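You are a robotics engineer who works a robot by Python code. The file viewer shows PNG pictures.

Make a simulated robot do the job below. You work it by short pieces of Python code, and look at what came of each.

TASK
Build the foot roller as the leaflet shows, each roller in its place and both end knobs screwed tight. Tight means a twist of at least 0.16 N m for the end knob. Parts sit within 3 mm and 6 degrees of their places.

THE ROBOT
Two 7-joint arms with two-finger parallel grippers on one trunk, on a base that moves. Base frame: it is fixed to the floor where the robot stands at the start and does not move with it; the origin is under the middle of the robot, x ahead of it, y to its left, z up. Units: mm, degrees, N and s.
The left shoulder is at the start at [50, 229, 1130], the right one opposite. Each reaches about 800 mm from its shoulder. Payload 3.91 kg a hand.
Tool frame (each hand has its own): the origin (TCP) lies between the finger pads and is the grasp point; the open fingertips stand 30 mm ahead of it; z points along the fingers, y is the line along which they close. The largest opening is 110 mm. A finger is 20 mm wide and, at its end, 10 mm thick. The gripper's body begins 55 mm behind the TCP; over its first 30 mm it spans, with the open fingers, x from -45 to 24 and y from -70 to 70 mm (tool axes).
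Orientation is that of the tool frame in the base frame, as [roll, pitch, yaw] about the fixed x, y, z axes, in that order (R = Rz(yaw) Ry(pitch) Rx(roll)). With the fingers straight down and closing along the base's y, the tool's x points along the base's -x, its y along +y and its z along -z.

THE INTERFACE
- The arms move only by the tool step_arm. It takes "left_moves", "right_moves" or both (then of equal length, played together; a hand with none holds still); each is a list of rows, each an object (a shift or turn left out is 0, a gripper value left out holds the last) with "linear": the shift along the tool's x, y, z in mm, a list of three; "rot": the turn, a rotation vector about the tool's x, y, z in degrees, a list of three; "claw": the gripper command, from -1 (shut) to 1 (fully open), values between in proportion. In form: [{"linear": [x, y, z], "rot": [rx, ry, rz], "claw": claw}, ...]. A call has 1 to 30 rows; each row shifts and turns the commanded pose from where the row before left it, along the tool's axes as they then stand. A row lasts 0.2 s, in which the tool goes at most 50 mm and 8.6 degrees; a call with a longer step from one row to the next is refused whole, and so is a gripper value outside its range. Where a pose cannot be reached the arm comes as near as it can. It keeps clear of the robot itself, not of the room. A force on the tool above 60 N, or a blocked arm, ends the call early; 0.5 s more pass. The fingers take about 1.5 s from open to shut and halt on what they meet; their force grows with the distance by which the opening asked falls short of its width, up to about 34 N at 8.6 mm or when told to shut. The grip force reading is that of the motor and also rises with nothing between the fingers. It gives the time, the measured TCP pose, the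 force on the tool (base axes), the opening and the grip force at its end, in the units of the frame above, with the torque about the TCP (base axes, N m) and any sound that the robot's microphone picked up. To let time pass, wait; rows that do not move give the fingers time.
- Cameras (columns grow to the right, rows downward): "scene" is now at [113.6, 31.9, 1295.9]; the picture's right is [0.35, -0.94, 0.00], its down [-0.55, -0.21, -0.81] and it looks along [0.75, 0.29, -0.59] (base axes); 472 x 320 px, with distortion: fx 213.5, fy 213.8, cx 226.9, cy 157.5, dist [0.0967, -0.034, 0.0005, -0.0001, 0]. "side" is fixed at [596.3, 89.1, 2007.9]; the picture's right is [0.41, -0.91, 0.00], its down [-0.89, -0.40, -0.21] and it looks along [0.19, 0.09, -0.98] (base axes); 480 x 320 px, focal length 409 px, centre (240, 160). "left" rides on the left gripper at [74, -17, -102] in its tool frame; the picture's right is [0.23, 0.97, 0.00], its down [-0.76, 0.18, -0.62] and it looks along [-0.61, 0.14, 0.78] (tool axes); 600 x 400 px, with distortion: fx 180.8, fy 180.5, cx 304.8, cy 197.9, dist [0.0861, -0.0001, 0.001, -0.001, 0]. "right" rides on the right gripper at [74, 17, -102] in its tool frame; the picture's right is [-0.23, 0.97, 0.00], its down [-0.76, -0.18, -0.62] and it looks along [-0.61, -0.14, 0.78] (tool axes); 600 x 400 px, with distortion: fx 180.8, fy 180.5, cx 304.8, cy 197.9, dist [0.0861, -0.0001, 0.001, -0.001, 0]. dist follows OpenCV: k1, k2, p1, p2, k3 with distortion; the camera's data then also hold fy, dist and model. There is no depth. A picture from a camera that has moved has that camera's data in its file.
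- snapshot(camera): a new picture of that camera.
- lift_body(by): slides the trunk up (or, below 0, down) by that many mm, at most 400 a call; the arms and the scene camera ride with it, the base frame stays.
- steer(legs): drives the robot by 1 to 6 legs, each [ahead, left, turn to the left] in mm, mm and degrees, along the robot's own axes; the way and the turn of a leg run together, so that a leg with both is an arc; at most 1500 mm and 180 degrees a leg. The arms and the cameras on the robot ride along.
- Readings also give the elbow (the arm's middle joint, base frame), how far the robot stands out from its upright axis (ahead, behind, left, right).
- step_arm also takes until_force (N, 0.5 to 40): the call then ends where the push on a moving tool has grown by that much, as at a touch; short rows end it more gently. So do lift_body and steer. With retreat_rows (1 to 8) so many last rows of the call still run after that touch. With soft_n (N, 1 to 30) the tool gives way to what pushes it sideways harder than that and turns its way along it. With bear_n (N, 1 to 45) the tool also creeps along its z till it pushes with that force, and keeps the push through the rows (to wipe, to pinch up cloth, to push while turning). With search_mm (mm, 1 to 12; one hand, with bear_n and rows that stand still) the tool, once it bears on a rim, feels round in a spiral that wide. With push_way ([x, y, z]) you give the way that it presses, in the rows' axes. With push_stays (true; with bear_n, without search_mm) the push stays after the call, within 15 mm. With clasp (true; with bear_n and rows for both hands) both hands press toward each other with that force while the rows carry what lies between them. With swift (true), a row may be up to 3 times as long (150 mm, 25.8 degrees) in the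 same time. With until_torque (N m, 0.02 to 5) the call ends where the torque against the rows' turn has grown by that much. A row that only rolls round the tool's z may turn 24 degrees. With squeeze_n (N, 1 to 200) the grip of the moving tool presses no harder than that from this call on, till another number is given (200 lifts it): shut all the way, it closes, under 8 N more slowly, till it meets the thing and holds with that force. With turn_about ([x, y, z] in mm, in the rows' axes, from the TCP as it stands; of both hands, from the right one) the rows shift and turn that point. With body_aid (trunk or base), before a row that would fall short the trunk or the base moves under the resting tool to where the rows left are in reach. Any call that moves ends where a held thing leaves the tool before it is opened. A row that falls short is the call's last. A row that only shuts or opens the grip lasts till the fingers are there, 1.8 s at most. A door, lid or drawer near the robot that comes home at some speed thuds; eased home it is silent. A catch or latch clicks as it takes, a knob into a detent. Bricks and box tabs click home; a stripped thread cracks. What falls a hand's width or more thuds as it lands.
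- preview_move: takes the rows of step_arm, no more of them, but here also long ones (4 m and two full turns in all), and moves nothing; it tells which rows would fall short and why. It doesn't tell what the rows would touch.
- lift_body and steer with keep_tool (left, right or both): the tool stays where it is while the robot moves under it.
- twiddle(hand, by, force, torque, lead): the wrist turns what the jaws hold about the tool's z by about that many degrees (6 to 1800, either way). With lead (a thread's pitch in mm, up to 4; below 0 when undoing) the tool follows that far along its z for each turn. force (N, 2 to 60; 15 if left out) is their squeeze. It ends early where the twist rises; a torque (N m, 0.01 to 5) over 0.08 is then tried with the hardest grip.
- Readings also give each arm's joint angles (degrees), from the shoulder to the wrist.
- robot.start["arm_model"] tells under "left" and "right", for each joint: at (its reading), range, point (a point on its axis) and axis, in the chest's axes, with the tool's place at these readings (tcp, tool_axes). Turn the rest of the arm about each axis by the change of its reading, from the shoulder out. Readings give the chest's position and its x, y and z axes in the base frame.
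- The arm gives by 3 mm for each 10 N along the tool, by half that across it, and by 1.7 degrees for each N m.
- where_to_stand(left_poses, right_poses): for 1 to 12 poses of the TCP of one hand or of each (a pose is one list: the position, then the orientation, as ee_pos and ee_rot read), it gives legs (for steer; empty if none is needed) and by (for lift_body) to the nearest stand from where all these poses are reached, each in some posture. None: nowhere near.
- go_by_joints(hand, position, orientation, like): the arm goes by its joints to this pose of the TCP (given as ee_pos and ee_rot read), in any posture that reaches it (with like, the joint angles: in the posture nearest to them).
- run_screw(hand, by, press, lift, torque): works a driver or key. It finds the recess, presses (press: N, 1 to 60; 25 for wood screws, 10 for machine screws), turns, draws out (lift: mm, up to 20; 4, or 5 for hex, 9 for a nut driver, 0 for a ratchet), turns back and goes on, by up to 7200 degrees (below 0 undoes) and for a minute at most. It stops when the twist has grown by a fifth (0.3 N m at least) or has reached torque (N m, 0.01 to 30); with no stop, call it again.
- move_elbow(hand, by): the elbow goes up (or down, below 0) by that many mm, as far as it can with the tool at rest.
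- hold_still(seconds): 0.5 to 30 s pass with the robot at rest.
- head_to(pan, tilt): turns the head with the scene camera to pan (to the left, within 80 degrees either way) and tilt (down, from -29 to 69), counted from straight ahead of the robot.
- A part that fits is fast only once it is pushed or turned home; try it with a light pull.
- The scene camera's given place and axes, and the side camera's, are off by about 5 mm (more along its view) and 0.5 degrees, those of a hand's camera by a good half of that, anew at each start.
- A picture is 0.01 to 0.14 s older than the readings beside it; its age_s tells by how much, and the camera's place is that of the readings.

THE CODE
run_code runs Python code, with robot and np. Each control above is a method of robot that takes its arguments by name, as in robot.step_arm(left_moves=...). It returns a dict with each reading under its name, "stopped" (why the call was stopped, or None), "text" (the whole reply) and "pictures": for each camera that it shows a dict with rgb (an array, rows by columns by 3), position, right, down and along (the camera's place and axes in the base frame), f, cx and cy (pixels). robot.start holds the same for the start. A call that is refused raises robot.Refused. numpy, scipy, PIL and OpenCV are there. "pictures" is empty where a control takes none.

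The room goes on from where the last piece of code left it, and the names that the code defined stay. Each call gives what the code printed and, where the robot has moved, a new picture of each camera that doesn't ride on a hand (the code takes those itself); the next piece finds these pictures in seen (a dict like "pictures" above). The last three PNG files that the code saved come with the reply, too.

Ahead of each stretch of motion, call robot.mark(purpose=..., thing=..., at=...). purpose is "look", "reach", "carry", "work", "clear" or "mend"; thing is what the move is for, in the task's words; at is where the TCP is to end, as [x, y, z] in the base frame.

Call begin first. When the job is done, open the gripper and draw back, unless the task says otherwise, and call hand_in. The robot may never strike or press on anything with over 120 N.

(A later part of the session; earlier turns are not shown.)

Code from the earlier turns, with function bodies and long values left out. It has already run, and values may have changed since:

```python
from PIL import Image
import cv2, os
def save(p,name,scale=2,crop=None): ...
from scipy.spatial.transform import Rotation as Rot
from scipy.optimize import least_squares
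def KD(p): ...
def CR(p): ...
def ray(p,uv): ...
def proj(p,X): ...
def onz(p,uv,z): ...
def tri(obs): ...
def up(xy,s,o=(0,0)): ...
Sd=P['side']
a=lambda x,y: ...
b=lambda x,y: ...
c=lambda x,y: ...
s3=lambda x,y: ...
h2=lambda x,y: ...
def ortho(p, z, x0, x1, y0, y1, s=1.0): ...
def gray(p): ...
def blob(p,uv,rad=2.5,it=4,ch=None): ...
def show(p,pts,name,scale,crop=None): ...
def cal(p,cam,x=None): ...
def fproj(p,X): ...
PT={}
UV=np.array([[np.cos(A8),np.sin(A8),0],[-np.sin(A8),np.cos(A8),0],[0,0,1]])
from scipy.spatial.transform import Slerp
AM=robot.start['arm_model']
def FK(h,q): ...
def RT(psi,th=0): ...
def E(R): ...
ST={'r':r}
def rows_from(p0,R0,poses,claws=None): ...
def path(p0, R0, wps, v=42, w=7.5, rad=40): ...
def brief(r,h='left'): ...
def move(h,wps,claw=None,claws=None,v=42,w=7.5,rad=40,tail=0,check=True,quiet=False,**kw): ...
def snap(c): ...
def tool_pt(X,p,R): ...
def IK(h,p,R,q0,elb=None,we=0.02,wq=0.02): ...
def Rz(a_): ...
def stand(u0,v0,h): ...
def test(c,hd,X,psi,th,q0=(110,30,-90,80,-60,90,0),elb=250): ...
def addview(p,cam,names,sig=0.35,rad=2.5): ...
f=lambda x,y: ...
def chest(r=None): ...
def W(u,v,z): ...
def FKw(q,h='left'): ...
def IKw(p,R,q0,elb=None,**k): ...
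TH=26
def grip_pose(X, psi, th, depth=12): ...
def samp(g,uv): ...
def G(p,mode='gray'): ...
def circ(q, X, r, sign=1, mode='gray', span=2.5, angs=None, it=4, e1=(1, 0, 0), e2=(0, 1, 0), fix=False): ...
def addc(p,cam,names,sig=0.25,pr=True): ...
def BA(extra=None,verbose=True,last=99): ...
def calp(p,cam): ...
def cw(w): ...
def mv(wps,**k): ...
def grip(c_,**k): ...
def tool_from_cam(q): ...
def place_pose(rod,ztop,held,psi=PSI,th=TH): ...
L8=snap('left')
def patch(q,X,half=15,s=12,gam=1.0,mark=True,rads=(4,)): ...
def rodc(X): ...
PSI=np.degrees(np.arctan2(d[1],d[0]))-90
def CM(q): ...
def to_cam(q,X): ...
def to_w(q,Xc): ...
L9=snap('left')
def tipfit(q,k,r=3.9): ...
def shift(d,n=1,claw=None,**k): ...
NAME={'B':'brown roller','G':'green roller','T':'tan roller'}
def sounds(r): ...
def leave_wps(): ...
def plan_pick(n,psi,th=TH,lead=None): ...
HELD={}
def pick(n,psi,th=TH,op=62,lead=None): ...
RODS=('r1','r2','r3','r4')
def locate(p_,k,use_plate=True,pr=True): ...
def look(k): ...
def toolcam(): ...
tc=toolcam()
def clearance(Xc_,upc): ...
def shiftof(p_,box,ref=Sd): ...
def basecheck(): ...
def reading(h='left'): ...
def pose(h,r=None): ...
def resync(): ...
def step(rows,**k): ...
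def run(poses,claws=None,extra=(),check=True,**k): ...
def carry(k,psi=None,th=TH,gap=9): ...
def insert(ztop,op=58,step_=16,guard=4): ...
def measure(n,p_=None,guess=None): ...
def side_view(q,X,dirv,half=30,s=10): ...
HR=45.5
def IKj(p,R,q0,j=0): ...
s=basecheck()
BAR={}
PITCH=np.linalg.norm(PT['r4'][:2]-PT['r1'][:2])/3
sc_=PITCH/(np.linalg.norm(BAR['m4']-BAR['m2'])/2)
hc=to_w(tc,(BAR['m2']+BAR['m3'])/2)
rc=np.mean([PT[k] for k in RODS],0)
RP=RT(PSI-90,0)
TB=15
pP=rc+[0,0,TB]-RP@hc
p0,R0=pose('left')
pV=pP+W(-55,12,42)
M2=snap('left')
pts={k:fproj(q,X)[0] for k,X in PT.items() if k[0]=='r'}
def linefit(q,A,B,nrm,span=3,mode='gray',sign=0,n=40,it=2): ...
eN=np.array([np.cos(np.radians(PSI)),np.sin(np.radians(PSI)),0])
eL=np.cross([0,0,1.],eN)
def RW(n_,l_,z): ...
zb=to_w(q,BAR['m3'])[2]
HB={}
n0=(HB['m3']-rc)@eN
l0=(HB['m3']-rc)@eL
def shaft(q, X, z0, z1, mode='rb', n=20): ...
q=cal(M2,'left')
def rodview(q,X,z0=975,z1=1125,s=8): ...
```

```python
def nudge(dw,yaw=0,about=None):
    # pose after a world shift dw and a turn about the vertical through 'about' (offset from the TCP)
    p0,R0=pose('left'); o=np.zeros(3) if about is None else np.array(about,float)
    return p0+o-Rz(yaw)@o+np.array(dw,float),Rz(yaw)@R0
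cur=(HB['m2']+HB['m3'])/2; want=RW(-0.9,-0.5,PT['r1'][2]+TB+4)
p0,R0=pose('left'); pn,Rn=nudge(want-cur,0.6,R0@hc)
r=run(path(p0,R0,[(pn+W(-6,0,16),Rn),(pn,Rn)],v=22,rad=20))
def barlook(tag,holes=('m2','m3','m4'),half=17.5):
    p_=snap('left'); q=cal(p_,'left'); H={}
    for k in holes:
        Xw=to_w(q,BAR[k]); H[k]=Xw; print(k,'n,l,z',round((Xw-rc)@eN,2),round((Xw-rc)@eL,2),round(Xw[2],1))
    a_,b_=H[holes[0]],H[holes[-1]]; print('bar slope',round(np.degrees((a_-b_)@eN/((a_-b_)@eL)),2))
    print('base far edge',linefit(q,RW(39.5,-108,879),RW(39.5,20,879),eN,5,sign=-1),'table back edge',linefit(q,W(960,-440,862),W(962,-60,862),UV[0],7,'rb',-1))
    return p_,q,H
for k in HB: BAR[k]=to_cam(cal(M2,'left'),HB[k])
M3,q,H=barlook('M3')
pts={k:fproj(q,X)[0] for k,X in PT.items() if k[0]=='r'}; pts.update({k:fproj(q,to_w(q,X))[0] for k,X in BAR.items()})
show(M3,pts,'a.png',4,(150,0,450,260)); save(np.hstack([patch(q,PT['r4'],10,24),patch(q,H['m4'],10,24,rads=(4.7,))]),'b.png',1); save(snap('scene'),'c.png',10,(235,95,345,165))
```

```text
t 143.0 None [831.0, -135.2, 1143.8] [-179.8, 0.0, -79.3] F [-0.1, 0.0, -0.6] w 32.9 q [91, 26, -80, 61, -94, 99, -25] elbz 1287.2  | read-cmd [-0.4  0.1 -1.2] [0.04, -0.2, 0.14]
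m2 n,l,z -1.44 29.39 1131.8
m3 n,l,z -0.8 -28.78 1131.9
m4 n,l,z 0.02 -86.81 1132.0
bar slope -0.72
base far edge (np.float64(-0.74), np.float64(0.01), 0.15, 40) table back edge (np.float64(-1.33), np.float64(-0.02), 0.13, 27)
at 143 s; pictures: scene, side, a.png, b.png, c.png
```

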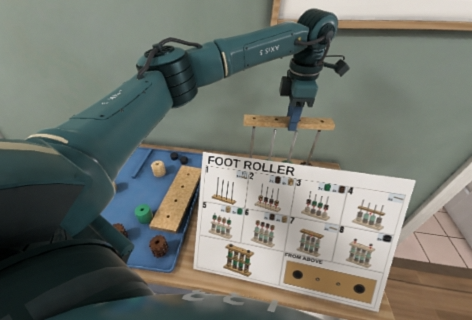

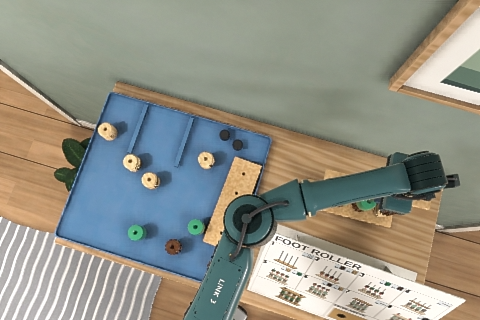

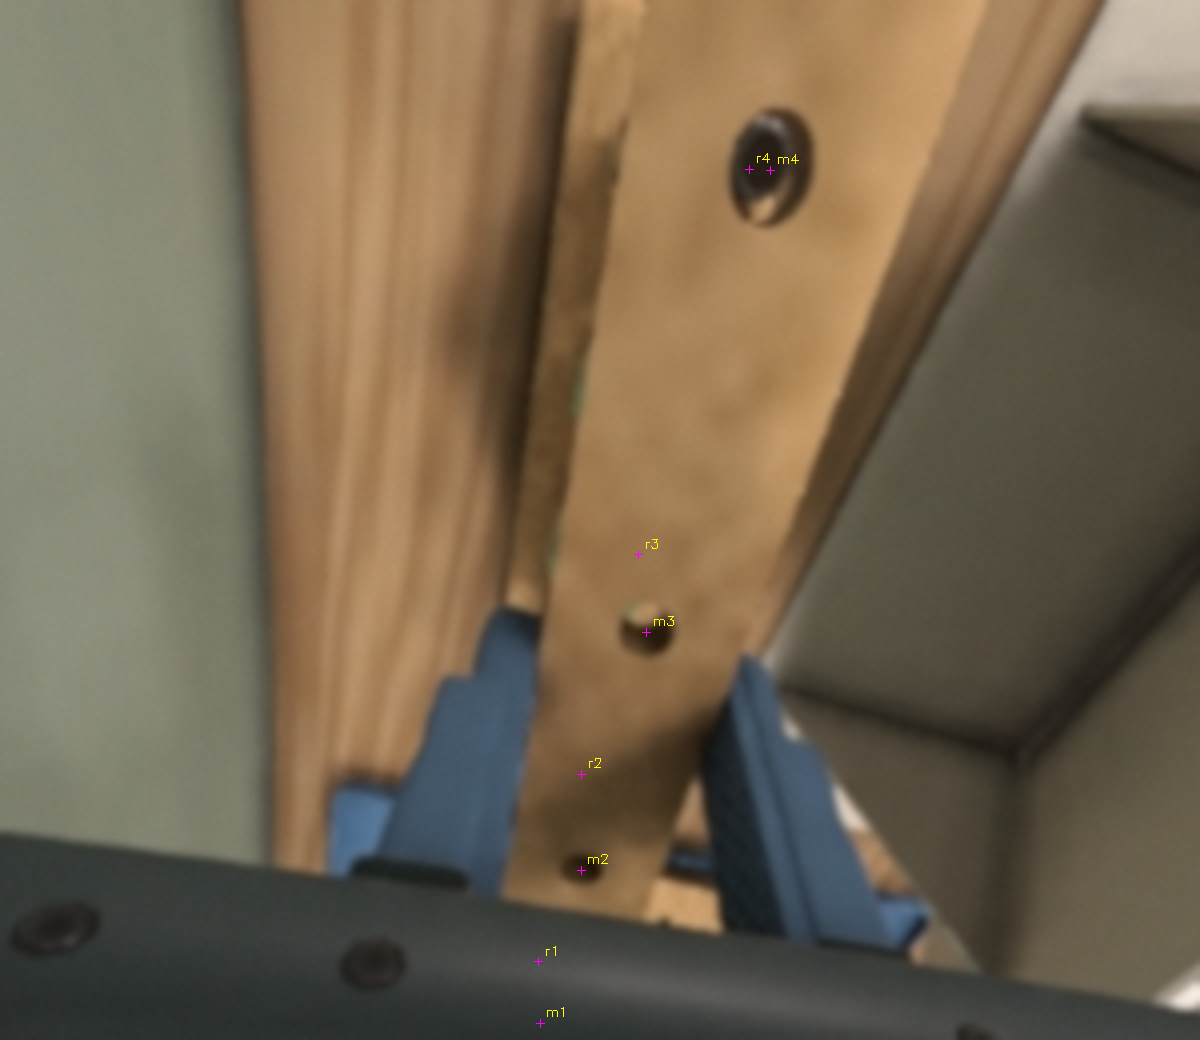

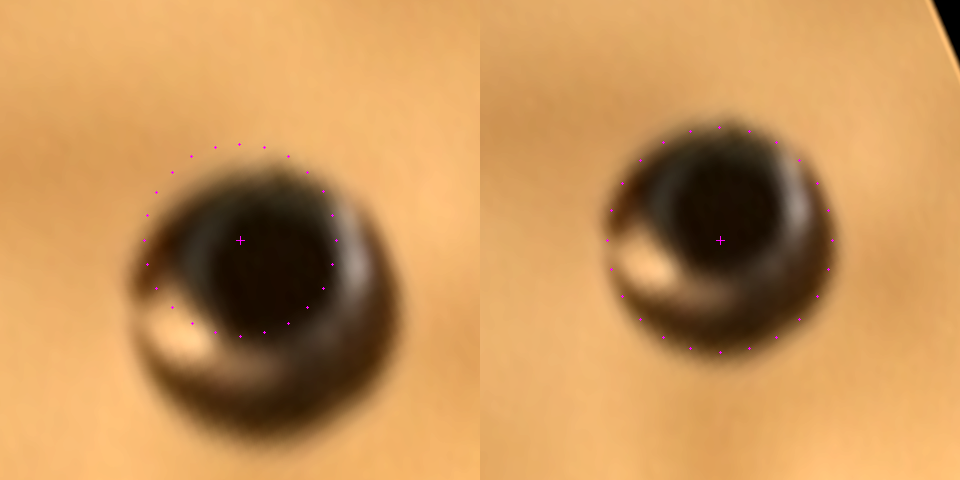

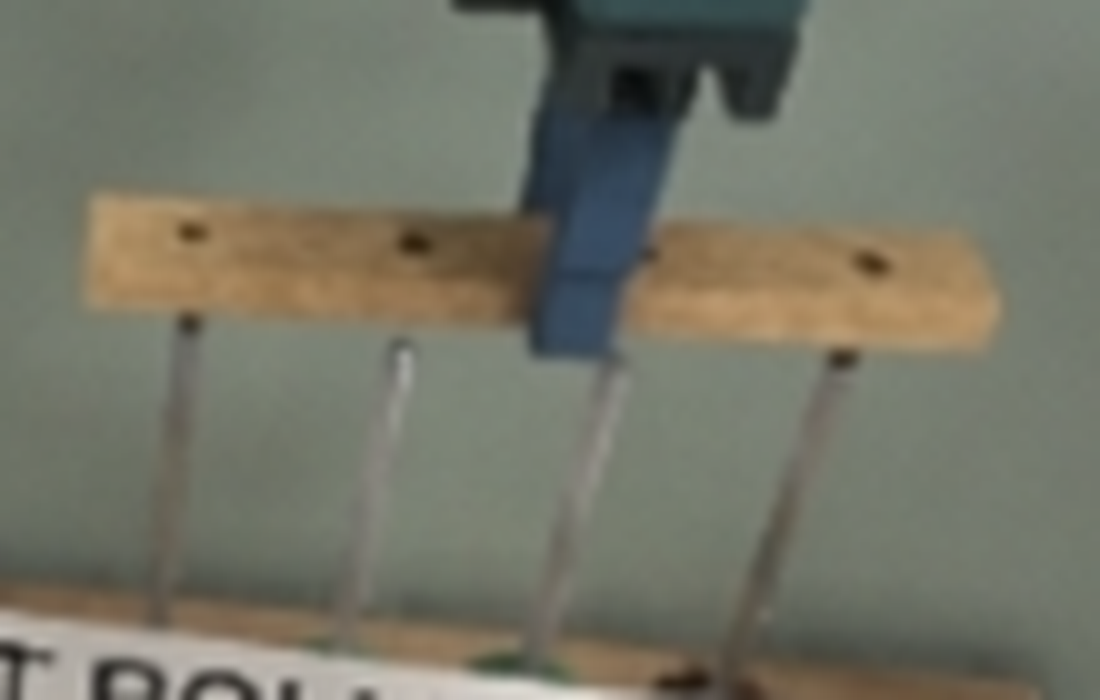

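```python
p0,R0=pose('left'); m1t=R0@to_w(tc,BAR['m1'])
pn,Rn=nudge(eN*0.25+eL*(-1.2)+[0,0,-0.8],-0.55,m1t)
ps=[(pn,Rn)]+[(pn-[0,0,z],Rn) for z in (0.7,2.2,4.2,6.7,10,14,18,22,26)]
r=run(ps,until_force=5); print(r['left_ft_torque'])
M4,q,H=barlook('M4'); save(M4,'a.png',4,(150,0,450,260)); save(snap('scene'),'c.png',10,(235,95,345,165))
```

```text
t 145.4 None [831.4, -134.6, 1117.7] [-179.8, 0.0, -79.7] F [0.8, -0.5, -0.4] w 32.9 q [88, 26, -81, 61, -96, 96, -25] elbz 1279.6  | read-cmd [ 0.6  2.  -0.2] [0.03, -0.15, 0.26]
[-0.01, 0.04, -0.03]
m2 n,l,z -0.13 28.92 1104.2
m3 n,l,z 0.1 -29.24 1104.2
m4 n,l,z 0.52 -87.28 1104.4
bar slope -0.32
base far edge (np.float64(0.95), np.float64(-0.13), 0.12, 40) table back edge (np.float64(0.26), np.float64(-0.1), 0.15, 27)
at 145 s; pictures: scene, side, a.png, c.png
```

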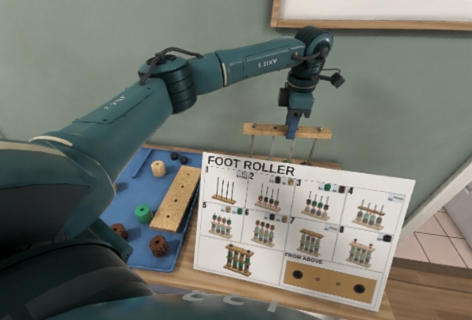

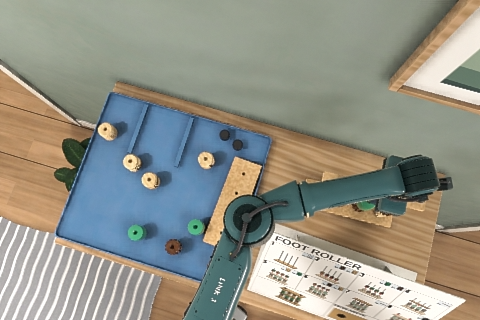

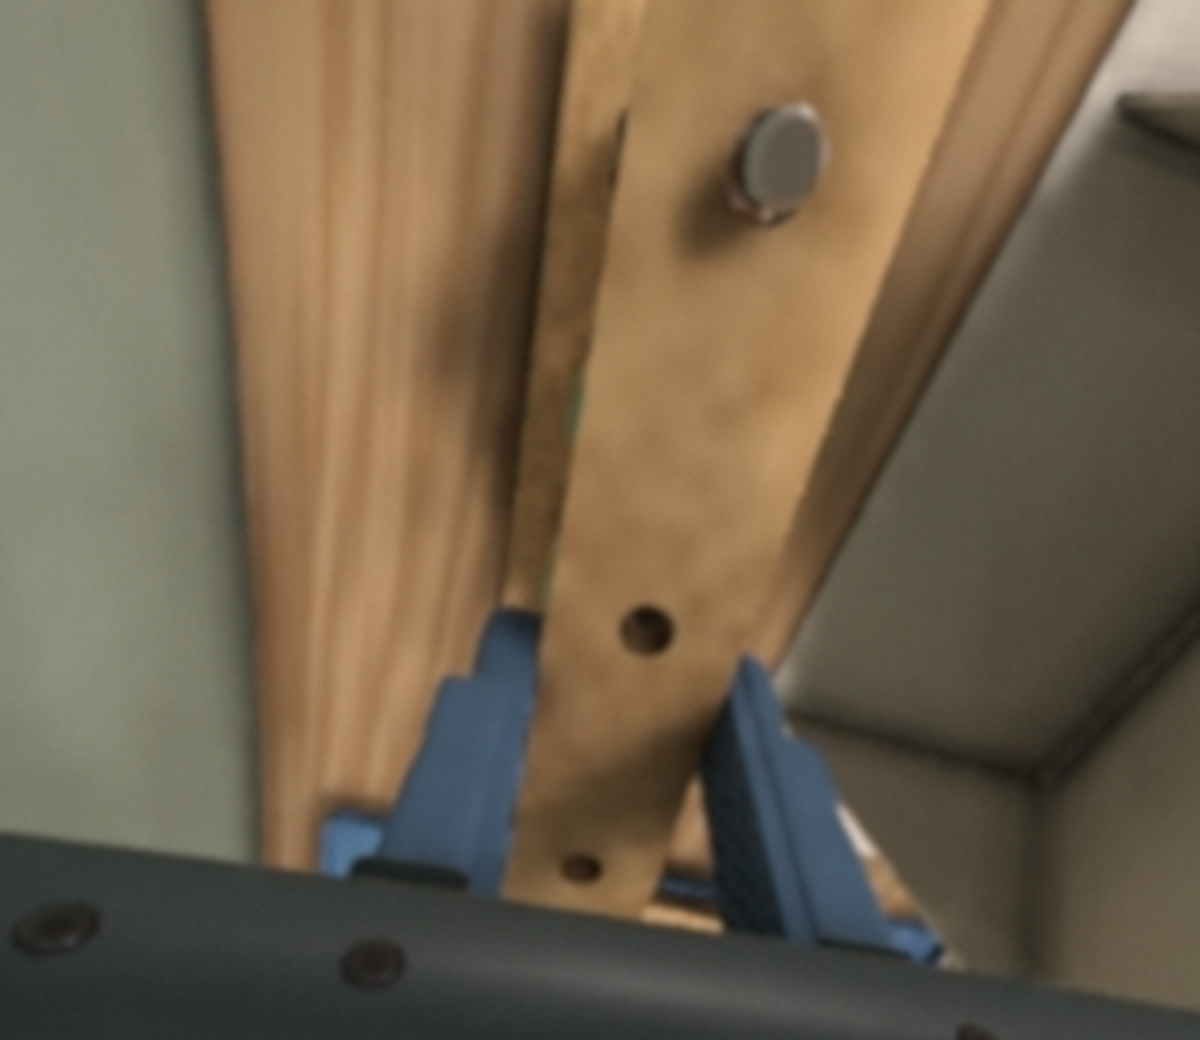

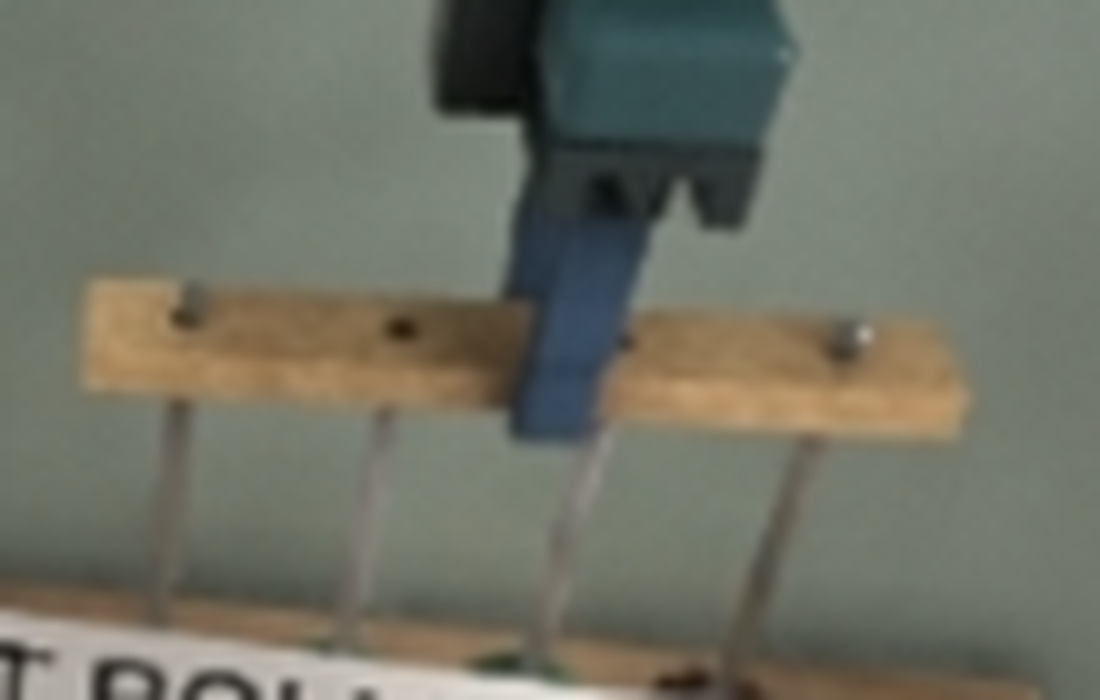

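```python
p0,R0=pose('left')
r=run([(p0-[0,0,z],R0) for z in np.linspace(0,69,9)[1:]],until_force=6); print(r['left_ft_torque'])
if r['stopped'] is None:
    robot.mark(purpose='clear',thing='middle bar',at=r['left_ee_pos'])
    r=step([{'claw':cw(60)}])
M5=snap('left'); q=cal(M5,'left')
save(M5,'a.png',2.5,(0,0,600,280)); save(snap('scene'),'c.png',10,(235,95,345,175))
for z in (980,985,990):
    print(z,'near edge',linefit(q,RW(-17.5,-100,z),RW(-17.5,0,z),eN,3,'gray',1))
```

```text
t 148.5 None [831.2, -136.4, 1048.7] [-179.8, 0.0, -79.7] F [0.6, 0.0, -0.2] w 32.9 q [82, 26, -83, 61, -98, 90, -25] elbz 1244.2  | read-cmd [ 0.2 -0.3 -0.2] [0.02, -0.11, 0.19]
[-0.04, 0.01, 0.0]
t 149.3 None [831.2, -136.3, 1048.7] [-179.8, 0.0, -79.7] F [-0.4, -1.1, 0.0] w 59.8 q [82, 26, -83, 61, -98, 90, -25] elbz 1244.2  | read-cmd [ 0.2 -0.1 -0.1] [0.01, -0.08, 0.14]
980 near edge (np.float64(-1.18), np.float64(-0.16), 0.14, 40)
985 near edge (np.float64(-0.12), np.float64(-0.28), 0.17, 40)
990 near edge (np.float64(0.91), np.float64(-0.19), 0.17, 40)
at 149 s; pictures: scene, side, a.png, c.png
```

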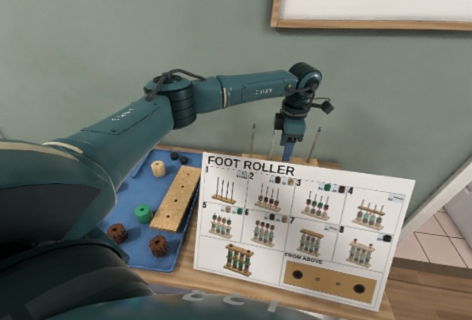

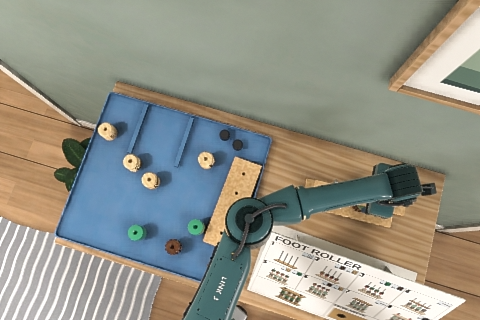

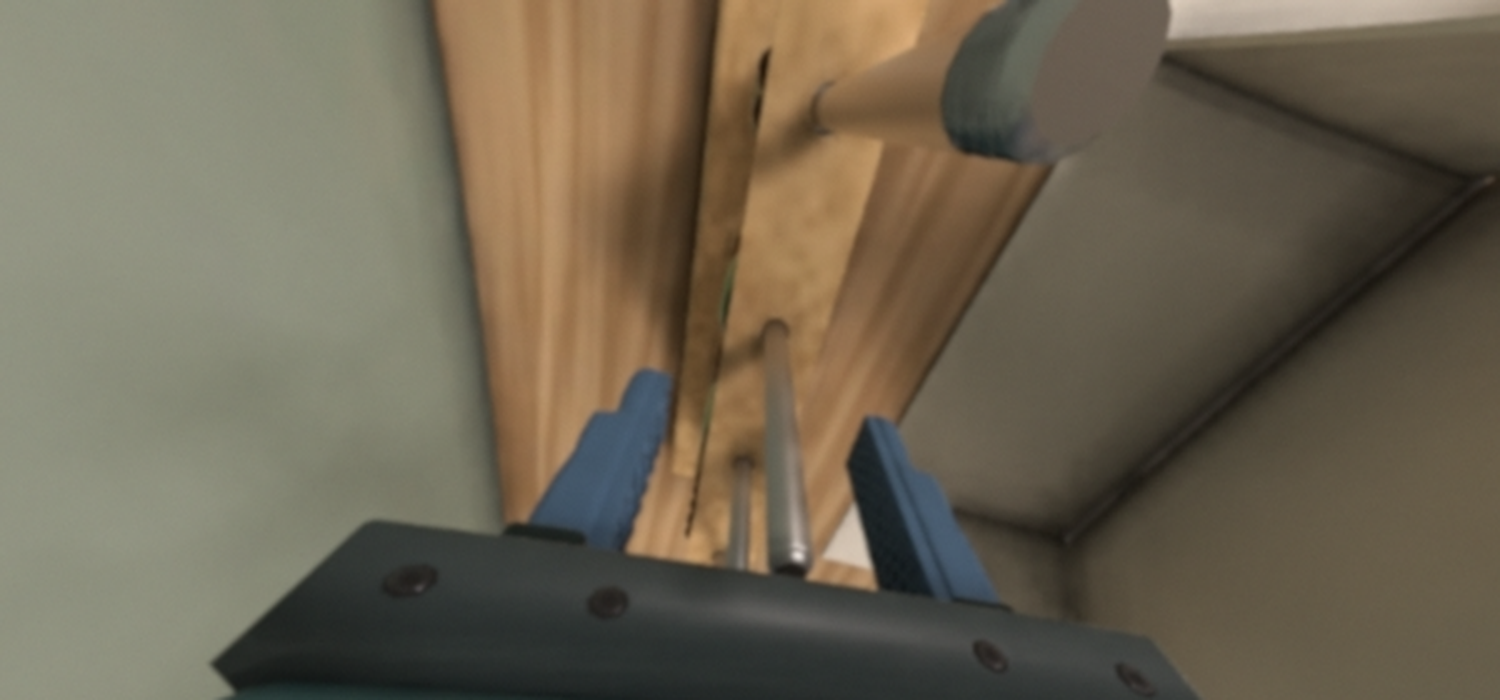

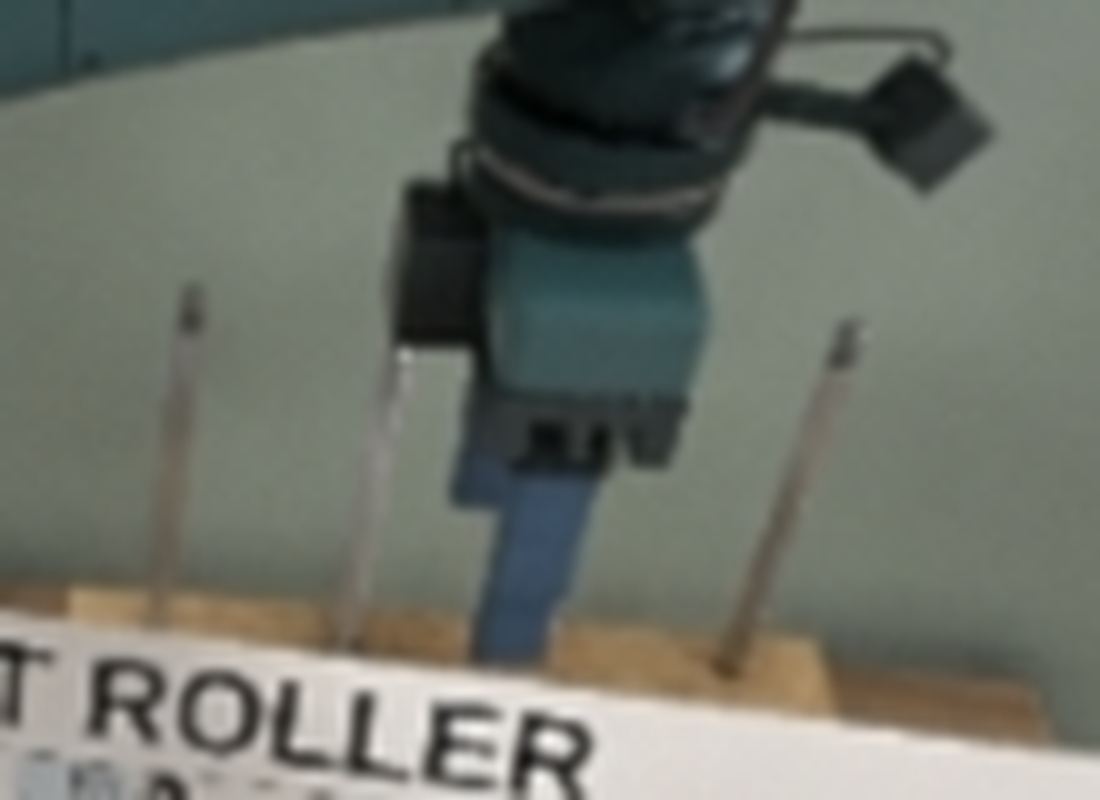

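```python
def carry(k,psi=None,th=TH,gap=10,dry=False):
    psi=PSI if psi is None else psi
    p0,R0=pose('left'); hl=to_w(tc,HELD['Xc'])
    Rn=RT(psi,th); pn=PT[k]+[0,0,HR+gap]-Rn@hl; u0=UV@p0
    Rm=Slerp([0,1],Rot.from_matrix([R0,Rn]))([0.65]).as_matrix()[0]; Rh=Slerp([0,1],Rot.from_matrix([R0,Rn]))([0.3]).as_matrix()[0]
    mid=(W(np.clip(0.35*u0[0]+0.65*770,735,800),min(10,u0[1]-40),1188),Rm); end=[(pn+W(-8,10,max(24,1186-pn[2])),Rn),(pn,Rn)]
    opts=[[(p0+[0,0,95],R0),mid]+end,
          [(p0+[0,0,75],R0),(W(740,min(140,u0[1]),1040),Rh),(W(768,min(-10,u0[1]-60),1185),Rm)]+end,
          [(p0+[0,0,75],R0),(W(750,min(110,u0[1]),1005),Rh),(W(768,min(-10,u0[1]-60),1185),Rm)]+end]
    for i,wps in enumerate(opts):
        ps=path(p0,R0,wps,v=46,w=8,rad=70); p4=PT['r4']+[0,0,-60]-Rn@hl
        t=robot.preview_move(left_moves=rows_from(p0,R0,ps+[(p4,Rn)]))['text']
        if 'every row is in reach' in t: break
        print('option',i,t)
    else: raise RuntimeError('no path')
    if dry: return
    robot.mark(purpose='carry',thing=NAME[HELD['n'][0]],at=pn.tolist())
    r=run(ps); assert r['stopped'] is None and r['left_width']>37
    return look(k)
p0,R0=pose('left')
save(pick('T6',48,lead=[(p0+[0,0,125],R0)]),'a.png',1); save(HELD['pic'],'b.png',2,(0,0,600,300)); c_=clearance(HELD['Xc'],HELD['up']); print(c_)
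s=snap('side'); save(s,'c.png',6,(280,160,440,250))
```

```text
t 155.2 None [727.5, 569.6, 918.8] [-179.8, -26.1, 48.0] F [-0.6, -0.9, 0.4] w 41.0 q [64, 86, -116, 46, -64, 30, 26] elbz 1254.4  | read-cmd [0.4 0.2 2.1] [0.19, 0.07, 0.09]
   err [0.1 0.  0.5]
held T6 score 0.28 px [306.2 181.4] tool [2.3 0.  7.6] vs map [-0.3 -0.7  0. ]
(array([2.3, 0. , 7.6]), np.float64(5.2999963588384915))
at 155 s; pictures: scene, side, a.png, b.png, c.png
```

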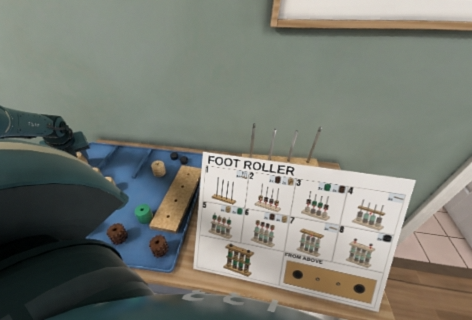

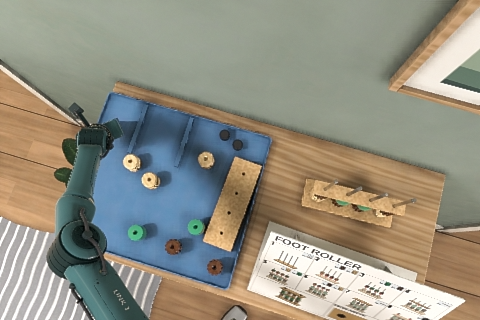

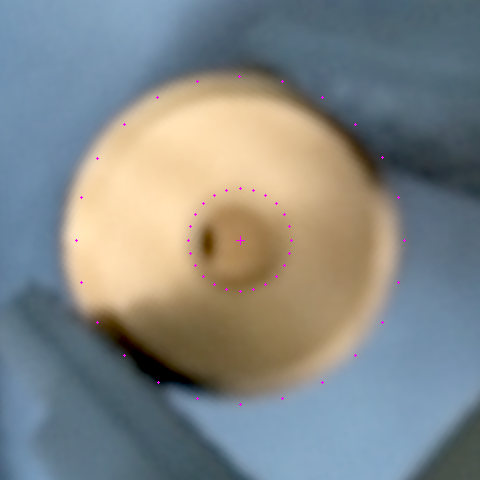

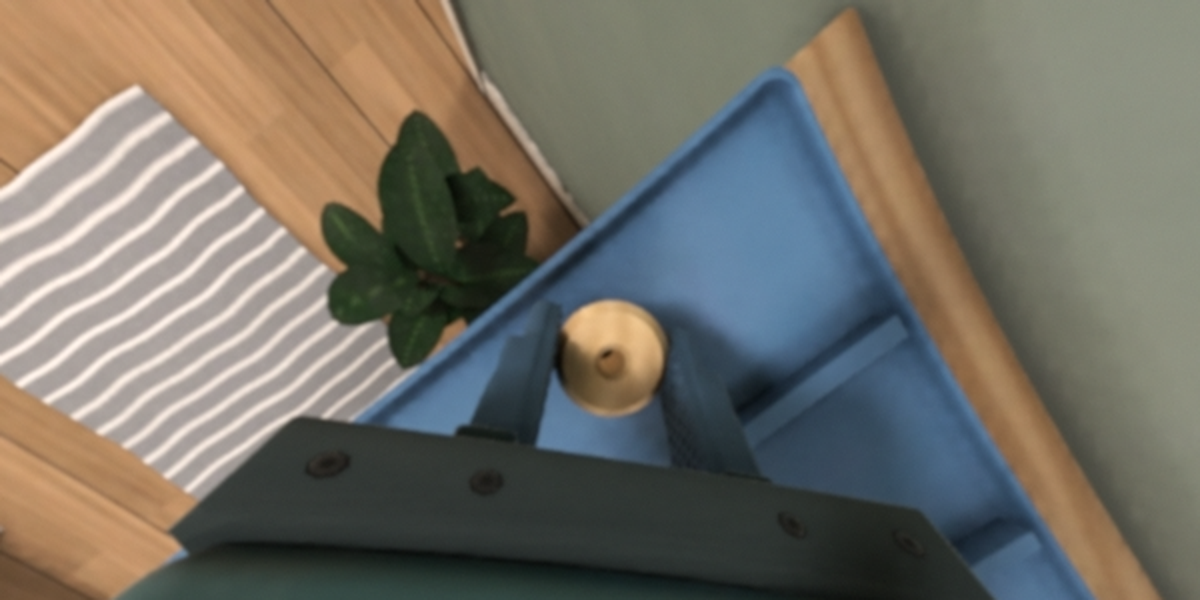

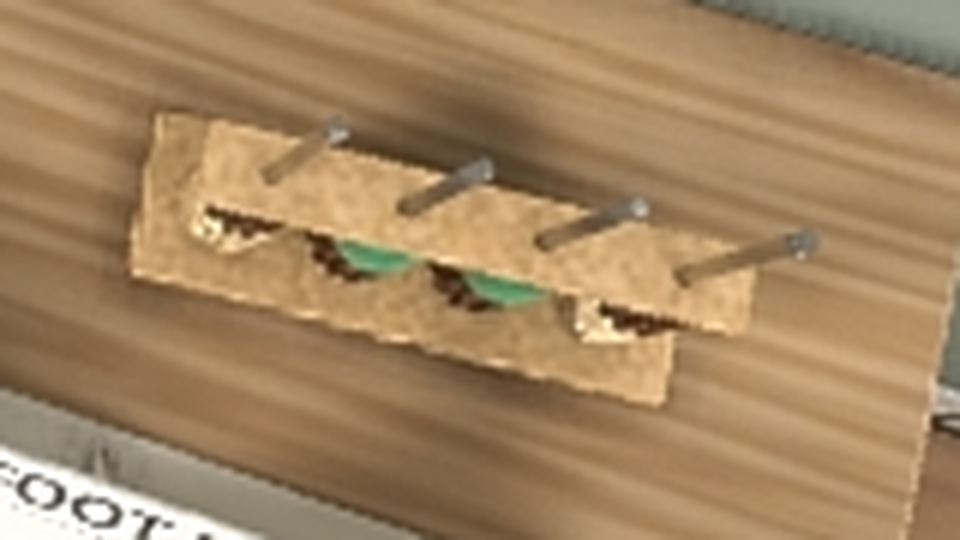

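```python
carry('r2'); print(ST['r']['left_elbow'])
```

```text
t 159.6 None [819.1, -96.3, 1159.8] [179.9, -26.0, 9.6] F [-0.5, 0.9, -0.8] w 40.9 q [90, 39, -80, 92, -116, 95, 79] elbz 1283.5  | read-cmd [1.1 0.6 0.5] [-0.09, -0.02, -0.49]
   r1 [-0.2  0.6] 0.12;   r4 [0.2 2. ] 0.16;   p2 [-0.5  0.4] 0.05;   p3 [-0.9  0.4] 0.12;   p4 [-1.   0.2] 0.05;
   fix [0.75, 0.38, -0.76, 0.04, 0.03, 0.11]
bottom - tip [ 0.1  1.1 10.6] lean [0.07, 0.23]
[633.0, 166.8, 1283.5]
at 160 s; pictures: scene, side, h.png
```

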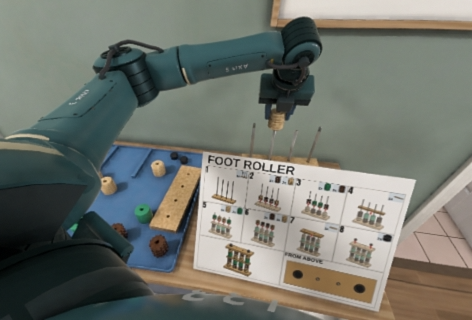

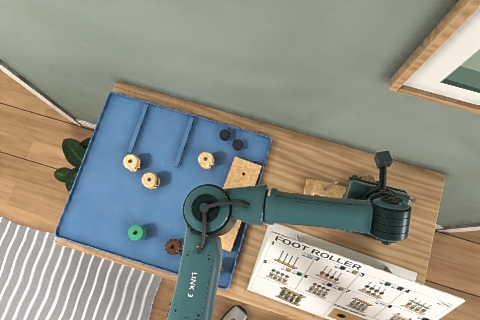

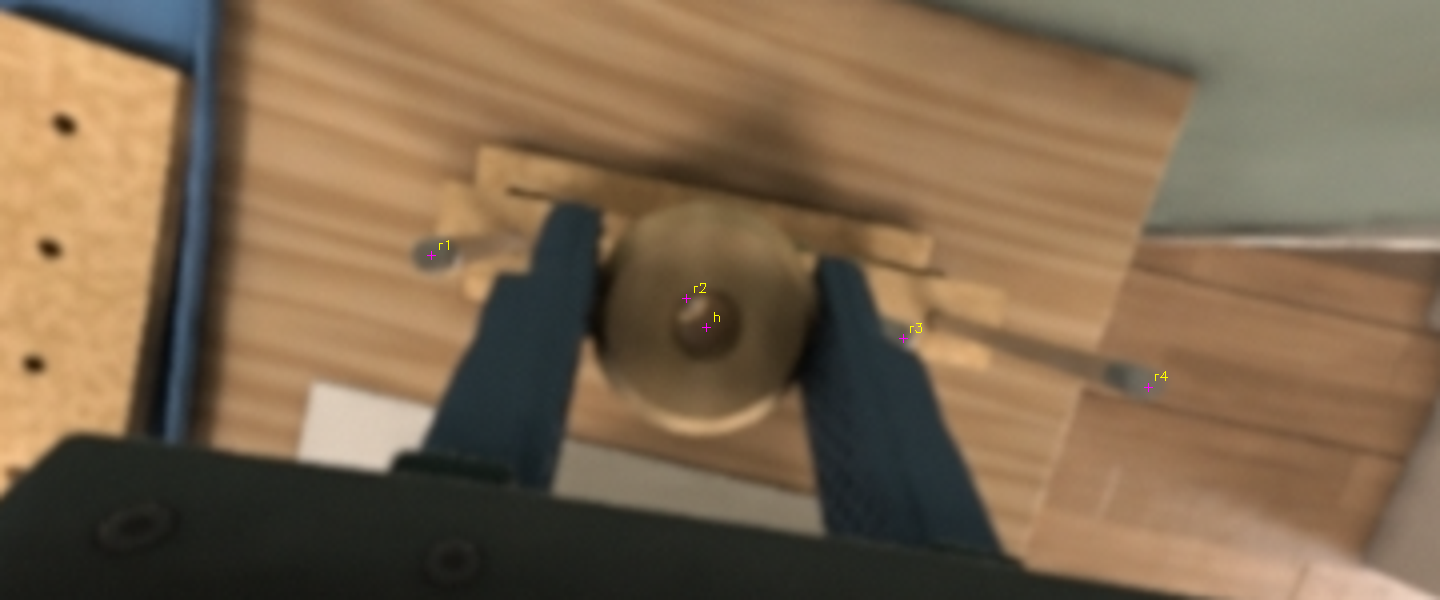

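```python
HELD['off'][:2]*=0.85
insert(1036)
def pickbest(n,psis,**k):
    for psi in psis:
        ps,pg,Rg=plan_pick(n,psi); p0,R0=pose('left'); t=robot.preview_move(left_moves=rows_from(p0,R0,ps))['text']
        if 'every row is in reach' in t: return pick(n,psi,**k)
        print(n,psi,t)
    raise RuntimeError('no pick')
save(pickbest('G2',(-5,-20,10,-35)),'a.png',1); c_=clearance(HELD['Xc'],HELD['up']); print(c_)
assert c_[1]>3
carry('r4'); print(ST['r']['left_elbow'])
```

```text
t 161.2 None [818.2, -98.0, 1136.2] [179.9, -26.0, 9.7] F [0.1, 0.4, 0.6] w 40.9 q [87, 40, -81, 93, -118, 93, 80] elbz 1269.2  | read-cmd [ 0.  -0.3  0.4] [-0.07, -0.01, -0.27]
t 163.2 None [816.7, -97.5, 1041.6] [-179.9, -26.1, 9.7] F [0.4, 0.5, -0.4] w 57.7 q [78, 39, -85, 92, -125, 84, 84] elbz 1230.4  | read-cmd [-1.5  0.3  0.2] [0.14, -0.08, -0.11]
t 168.5 None [505.4, 367.4, 917.0] [179.9, -25.9, -4.9] F [0.8, 0.1, 0.1] w 40.8 q [73, 131, -130, 115, -108, 12, 5] elbz 1327.8  | read-cmd [-1.   0.8  0.3] [-0.08, 0.11, 0.06]
   err [-0.2  0.2  0.1]
held G2 score 0.32 px [307.5 175.5] tool [6.3 0.  9.4] vs map [ 1.6 -0.1  0. ]
(array([6.3, 0. , 9.4]), np.float64(9.376348223814217))
t 172.8 None [833.6, -209.6, 1176.3] [-180.0, -25.7, 10.2] F [0.3, 0.0, -0.9] w 40.8 q [89, 16, -75, 69, -122, 98, 77] elbz 1279.3  | read-cmd [-0.4  2.4  2.6] [-0.05, 0.3, 0.16]
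   r1 [-0.2  0.1] 0.24;   r2 [ 0.6 -0.6] 0.11;   r3 [ 0.7 -0.1] 0.11;   p1 [0.1 0.1] 0.07;   p2 [0.2 0.3] 0.12;   p3 [-0.1 -0.1] 0.09;   p4 [-0.1 -0.2] 0.04;
   fix [-0.36, 0.3, 0.07, 0.03, 0.02, 0.01]
bottom - tip [-0.8  1.3 12.4] lean [-0.09, -0.0]
[639.0, 46.0, 1279.3]
at 173 s; pictures: scene, side, i.png, a.png, h.png
```

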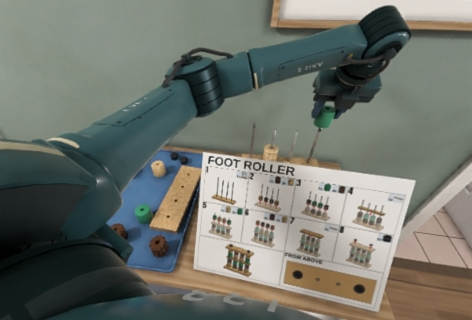

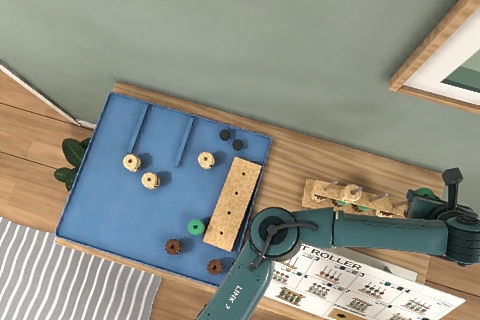

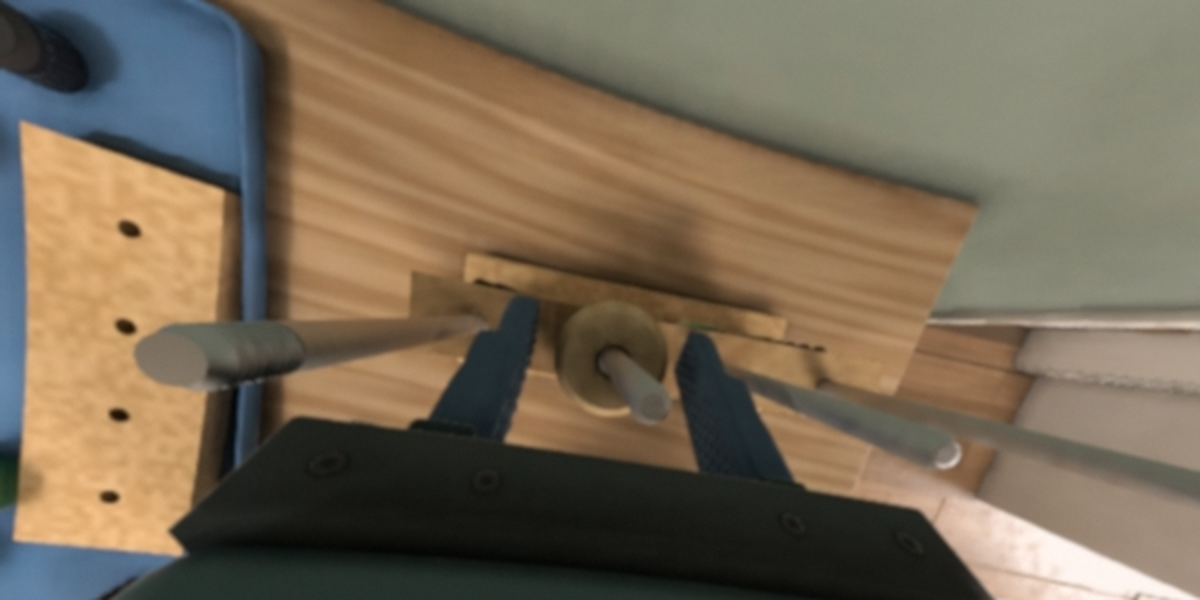

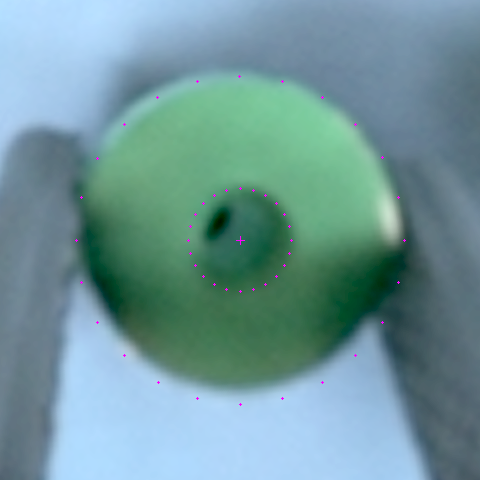

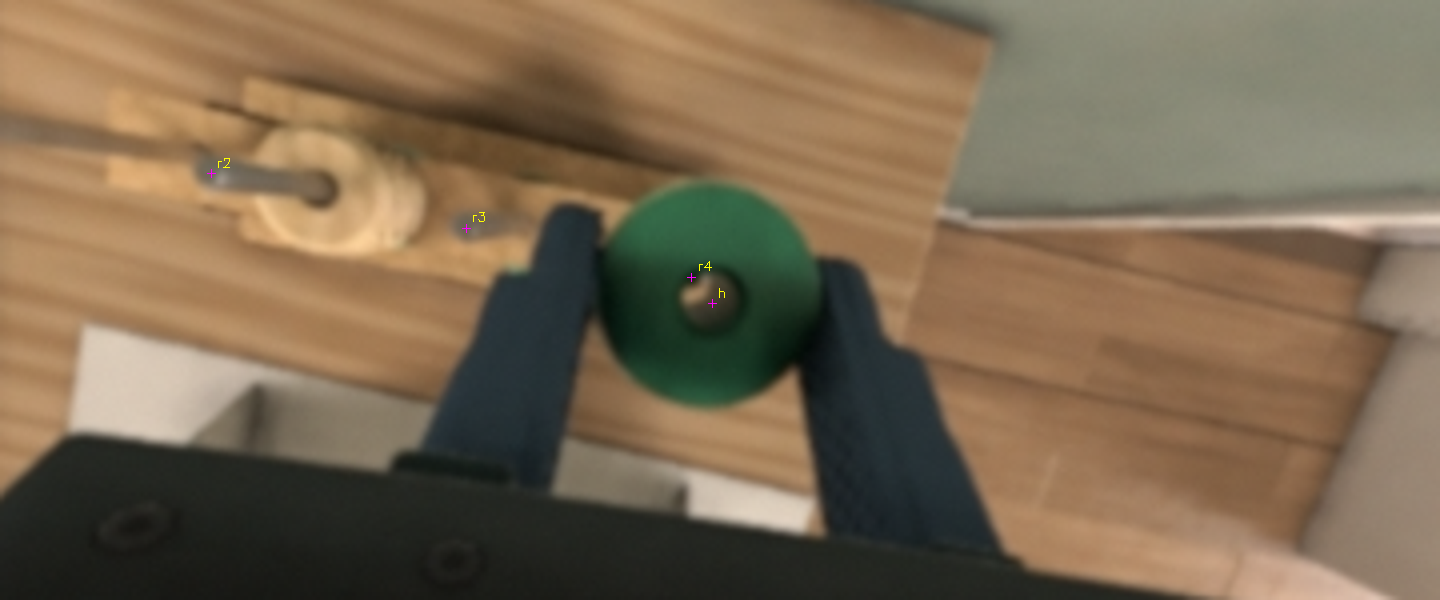

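```python
sc=snap('scene'); qs=cal(sc,'scene'); qq=ST['r']['left_joint angles']
def axisw(q,i):
    m=AM['left']; R=np.eye(3)
    for j in range(i): ax=np.array(m['axis'][j]); R=R@Rot.from_rotvec(ax/np.linalg.norm(ax)*np.radians(q[j]-m['at'][j])).as_matrix()
    return chest()[1]@R@np.array(m['axis'][i])
el=FKw(qq)[2][3]; ax=axisw(qq,3); print(el,np.round(ax,2).tolist())
e1=np.cross(ax,[1,0,0]); e1/=np.linalg.norm(e1); e2=np.cross(ax,e1); pts={}
im=np.array(Image.fromarray(sc['rgb']).crop((130,20,290,170)).resize((1120,1050),Image.BICUBIC))
for h,col in ((-55,(255,0,255)),(55,(255,255,0))):
    for an in np.radians(np.arange(0,360,10)):
        u=fproj(qs,el+ax*h+48*(np.cos(an)*e1+np.sin(an)*e2))[0]; cv2.circle(im,(int((u[0]-130+.5)*7),int((u[1]-20+.5)*7)),2,col,-1)
save(im,'a.png',1)
p0,R0=pose('left')
for dz in (110,125,135):
    q2,e,_=IKw(p0-[0,0,dz],R0,qq); el=FKw(q2)[2][3]; ax=axisw(q2,3); ax=ax*np.sign(ax[2]); print(dz,el,'lowest rim',el[2]-55*ax[2]-48*np.sqrt(1-ax[2]**2))
```

```text
[ 639.7   44.9 1280.5] [-0.03, -0.25, -0.97]
110 [ 635.2   50.8 1225.6] lowest rim 1161.2846349548547
125 [ 633.8   50.4 1218.7] lowest rim 1153.9920877252462
135 [ 632.8   49.9 1214.1] lowest rim 1149.1285658214515
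at 173 s; pictures: a.png
```

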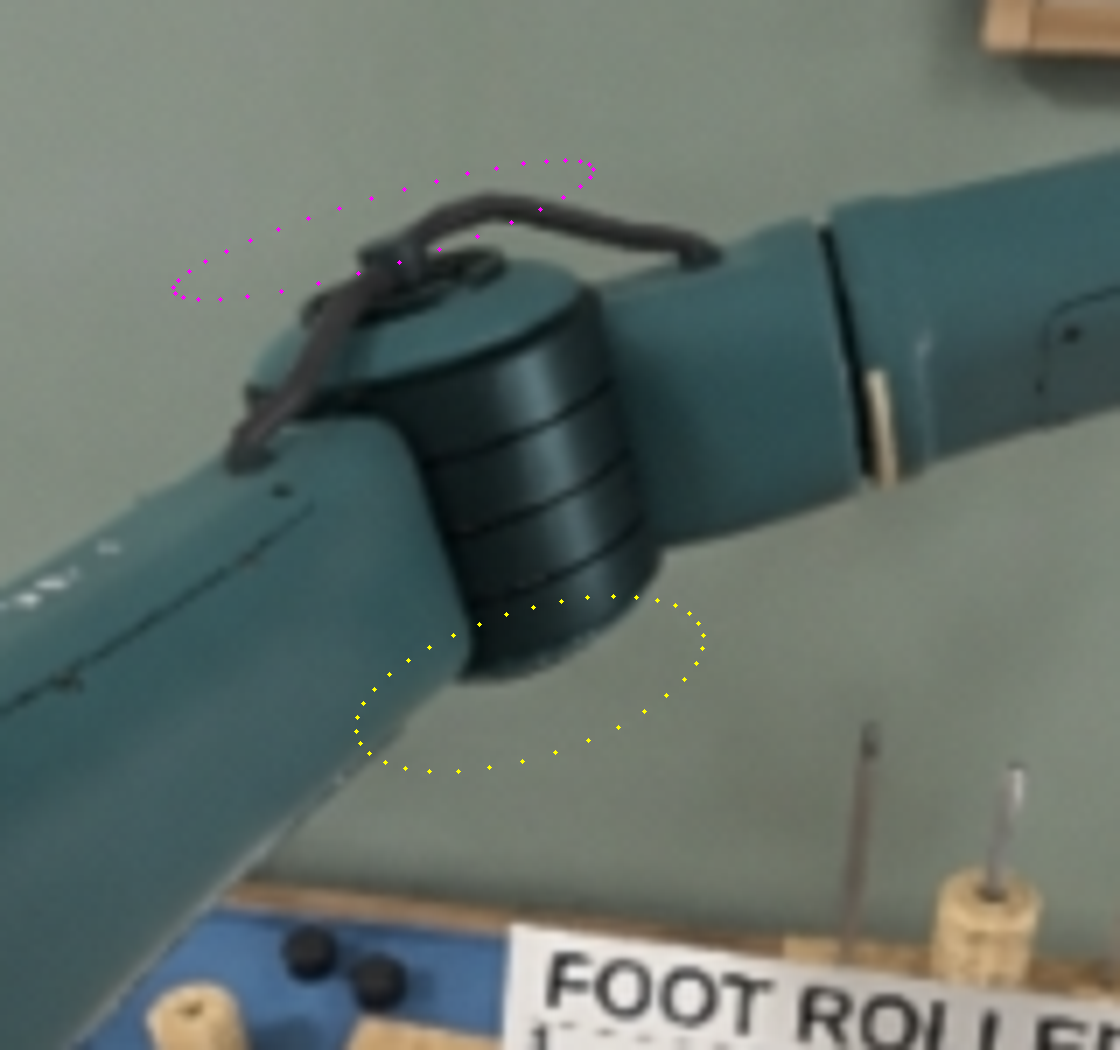

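```python
HELD['off'][:2]*=0.8
insert(1037)
save(pickbest('T4',(22,30,10)),'a.png',1); c_=clearance(HELD['Xc'],HELD['up']); print(c_)
assert c_[1]>3
carry('r3'); print(ST['r']['left_elbow'])
```

```text
t 174.3 None [835.9, -212.9, 1150.0] [-179.9, -25.7, 10.2] F [0.1, -0.4, -0.6] w 40.8 q [86, 17, -76, 69, -124, 96, 78] elbz 1264.9  | read-cmd [ 1.3 -0.4  1. ] [0.05, 0.24, 0.16]
t 176.4 None [834.9, -212.6, 1040.5] [-179.8, -25.8, 10.1] F [-0.1, -1.1, 0.4] w 57.8 q [77, 17, -81, 68, -129, 86, 81] elbz 1215.3  | read-cmd [ 0.1 -0.  -0.7] [0.14, 0.1, 0.06]
t 182.3 None [672.6, 464.6, 914.1] [-179.9, -25.9, 21.8] F [-0.2, 0.3, -0.4] w 40.6 q [68, 104, -116, 84, -96, 21, 32] elbz 1296.5  | read-cmd [-0.5 -0.1 -2.5] [0.05, 0.13, -0.16]
   err [-0.1 -0.  -0.6]
held T4 score 0.3 px [307.6 176.8] tool [ 6.4 -0.   7.4] vs map [1.3 0.9 0. ]
(array([ 6.4, -0. ,  7.4]), np.float64(8.786915611702666))
t 186.4 None [823.8, -155.1, 1157.4] [-179.9, -26.1, 10.1] F [0.2, 0.9, -1.7] w 40.6 q [85, 28, -74, 83, -123, 100, 79] elbz 1262.5  | read-cmd [-0.8 -0.4 -0. ] [0.11, -0.08, 0.1]
   r1 [ 0.2 -1.2] 0.14;   r2 [ 0.4 -0.7] 0.14;   p2 [ 0.6 -0.6] 0.08;   p3 [ 0.3 -0.7] 0.08;   p4 [ 0.3 -1.1] 0.08;
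   fix [-0.68, 0.03, -0.57, 0.02, 0.03, -0.03]
bottom - tip [-1.2  0.4 10.6] lean [-0.22, 0.09]
[639.4, 105.3, 1262.5]
at 186 s; pictures: scene, side, i.png, a.png, h.png
```

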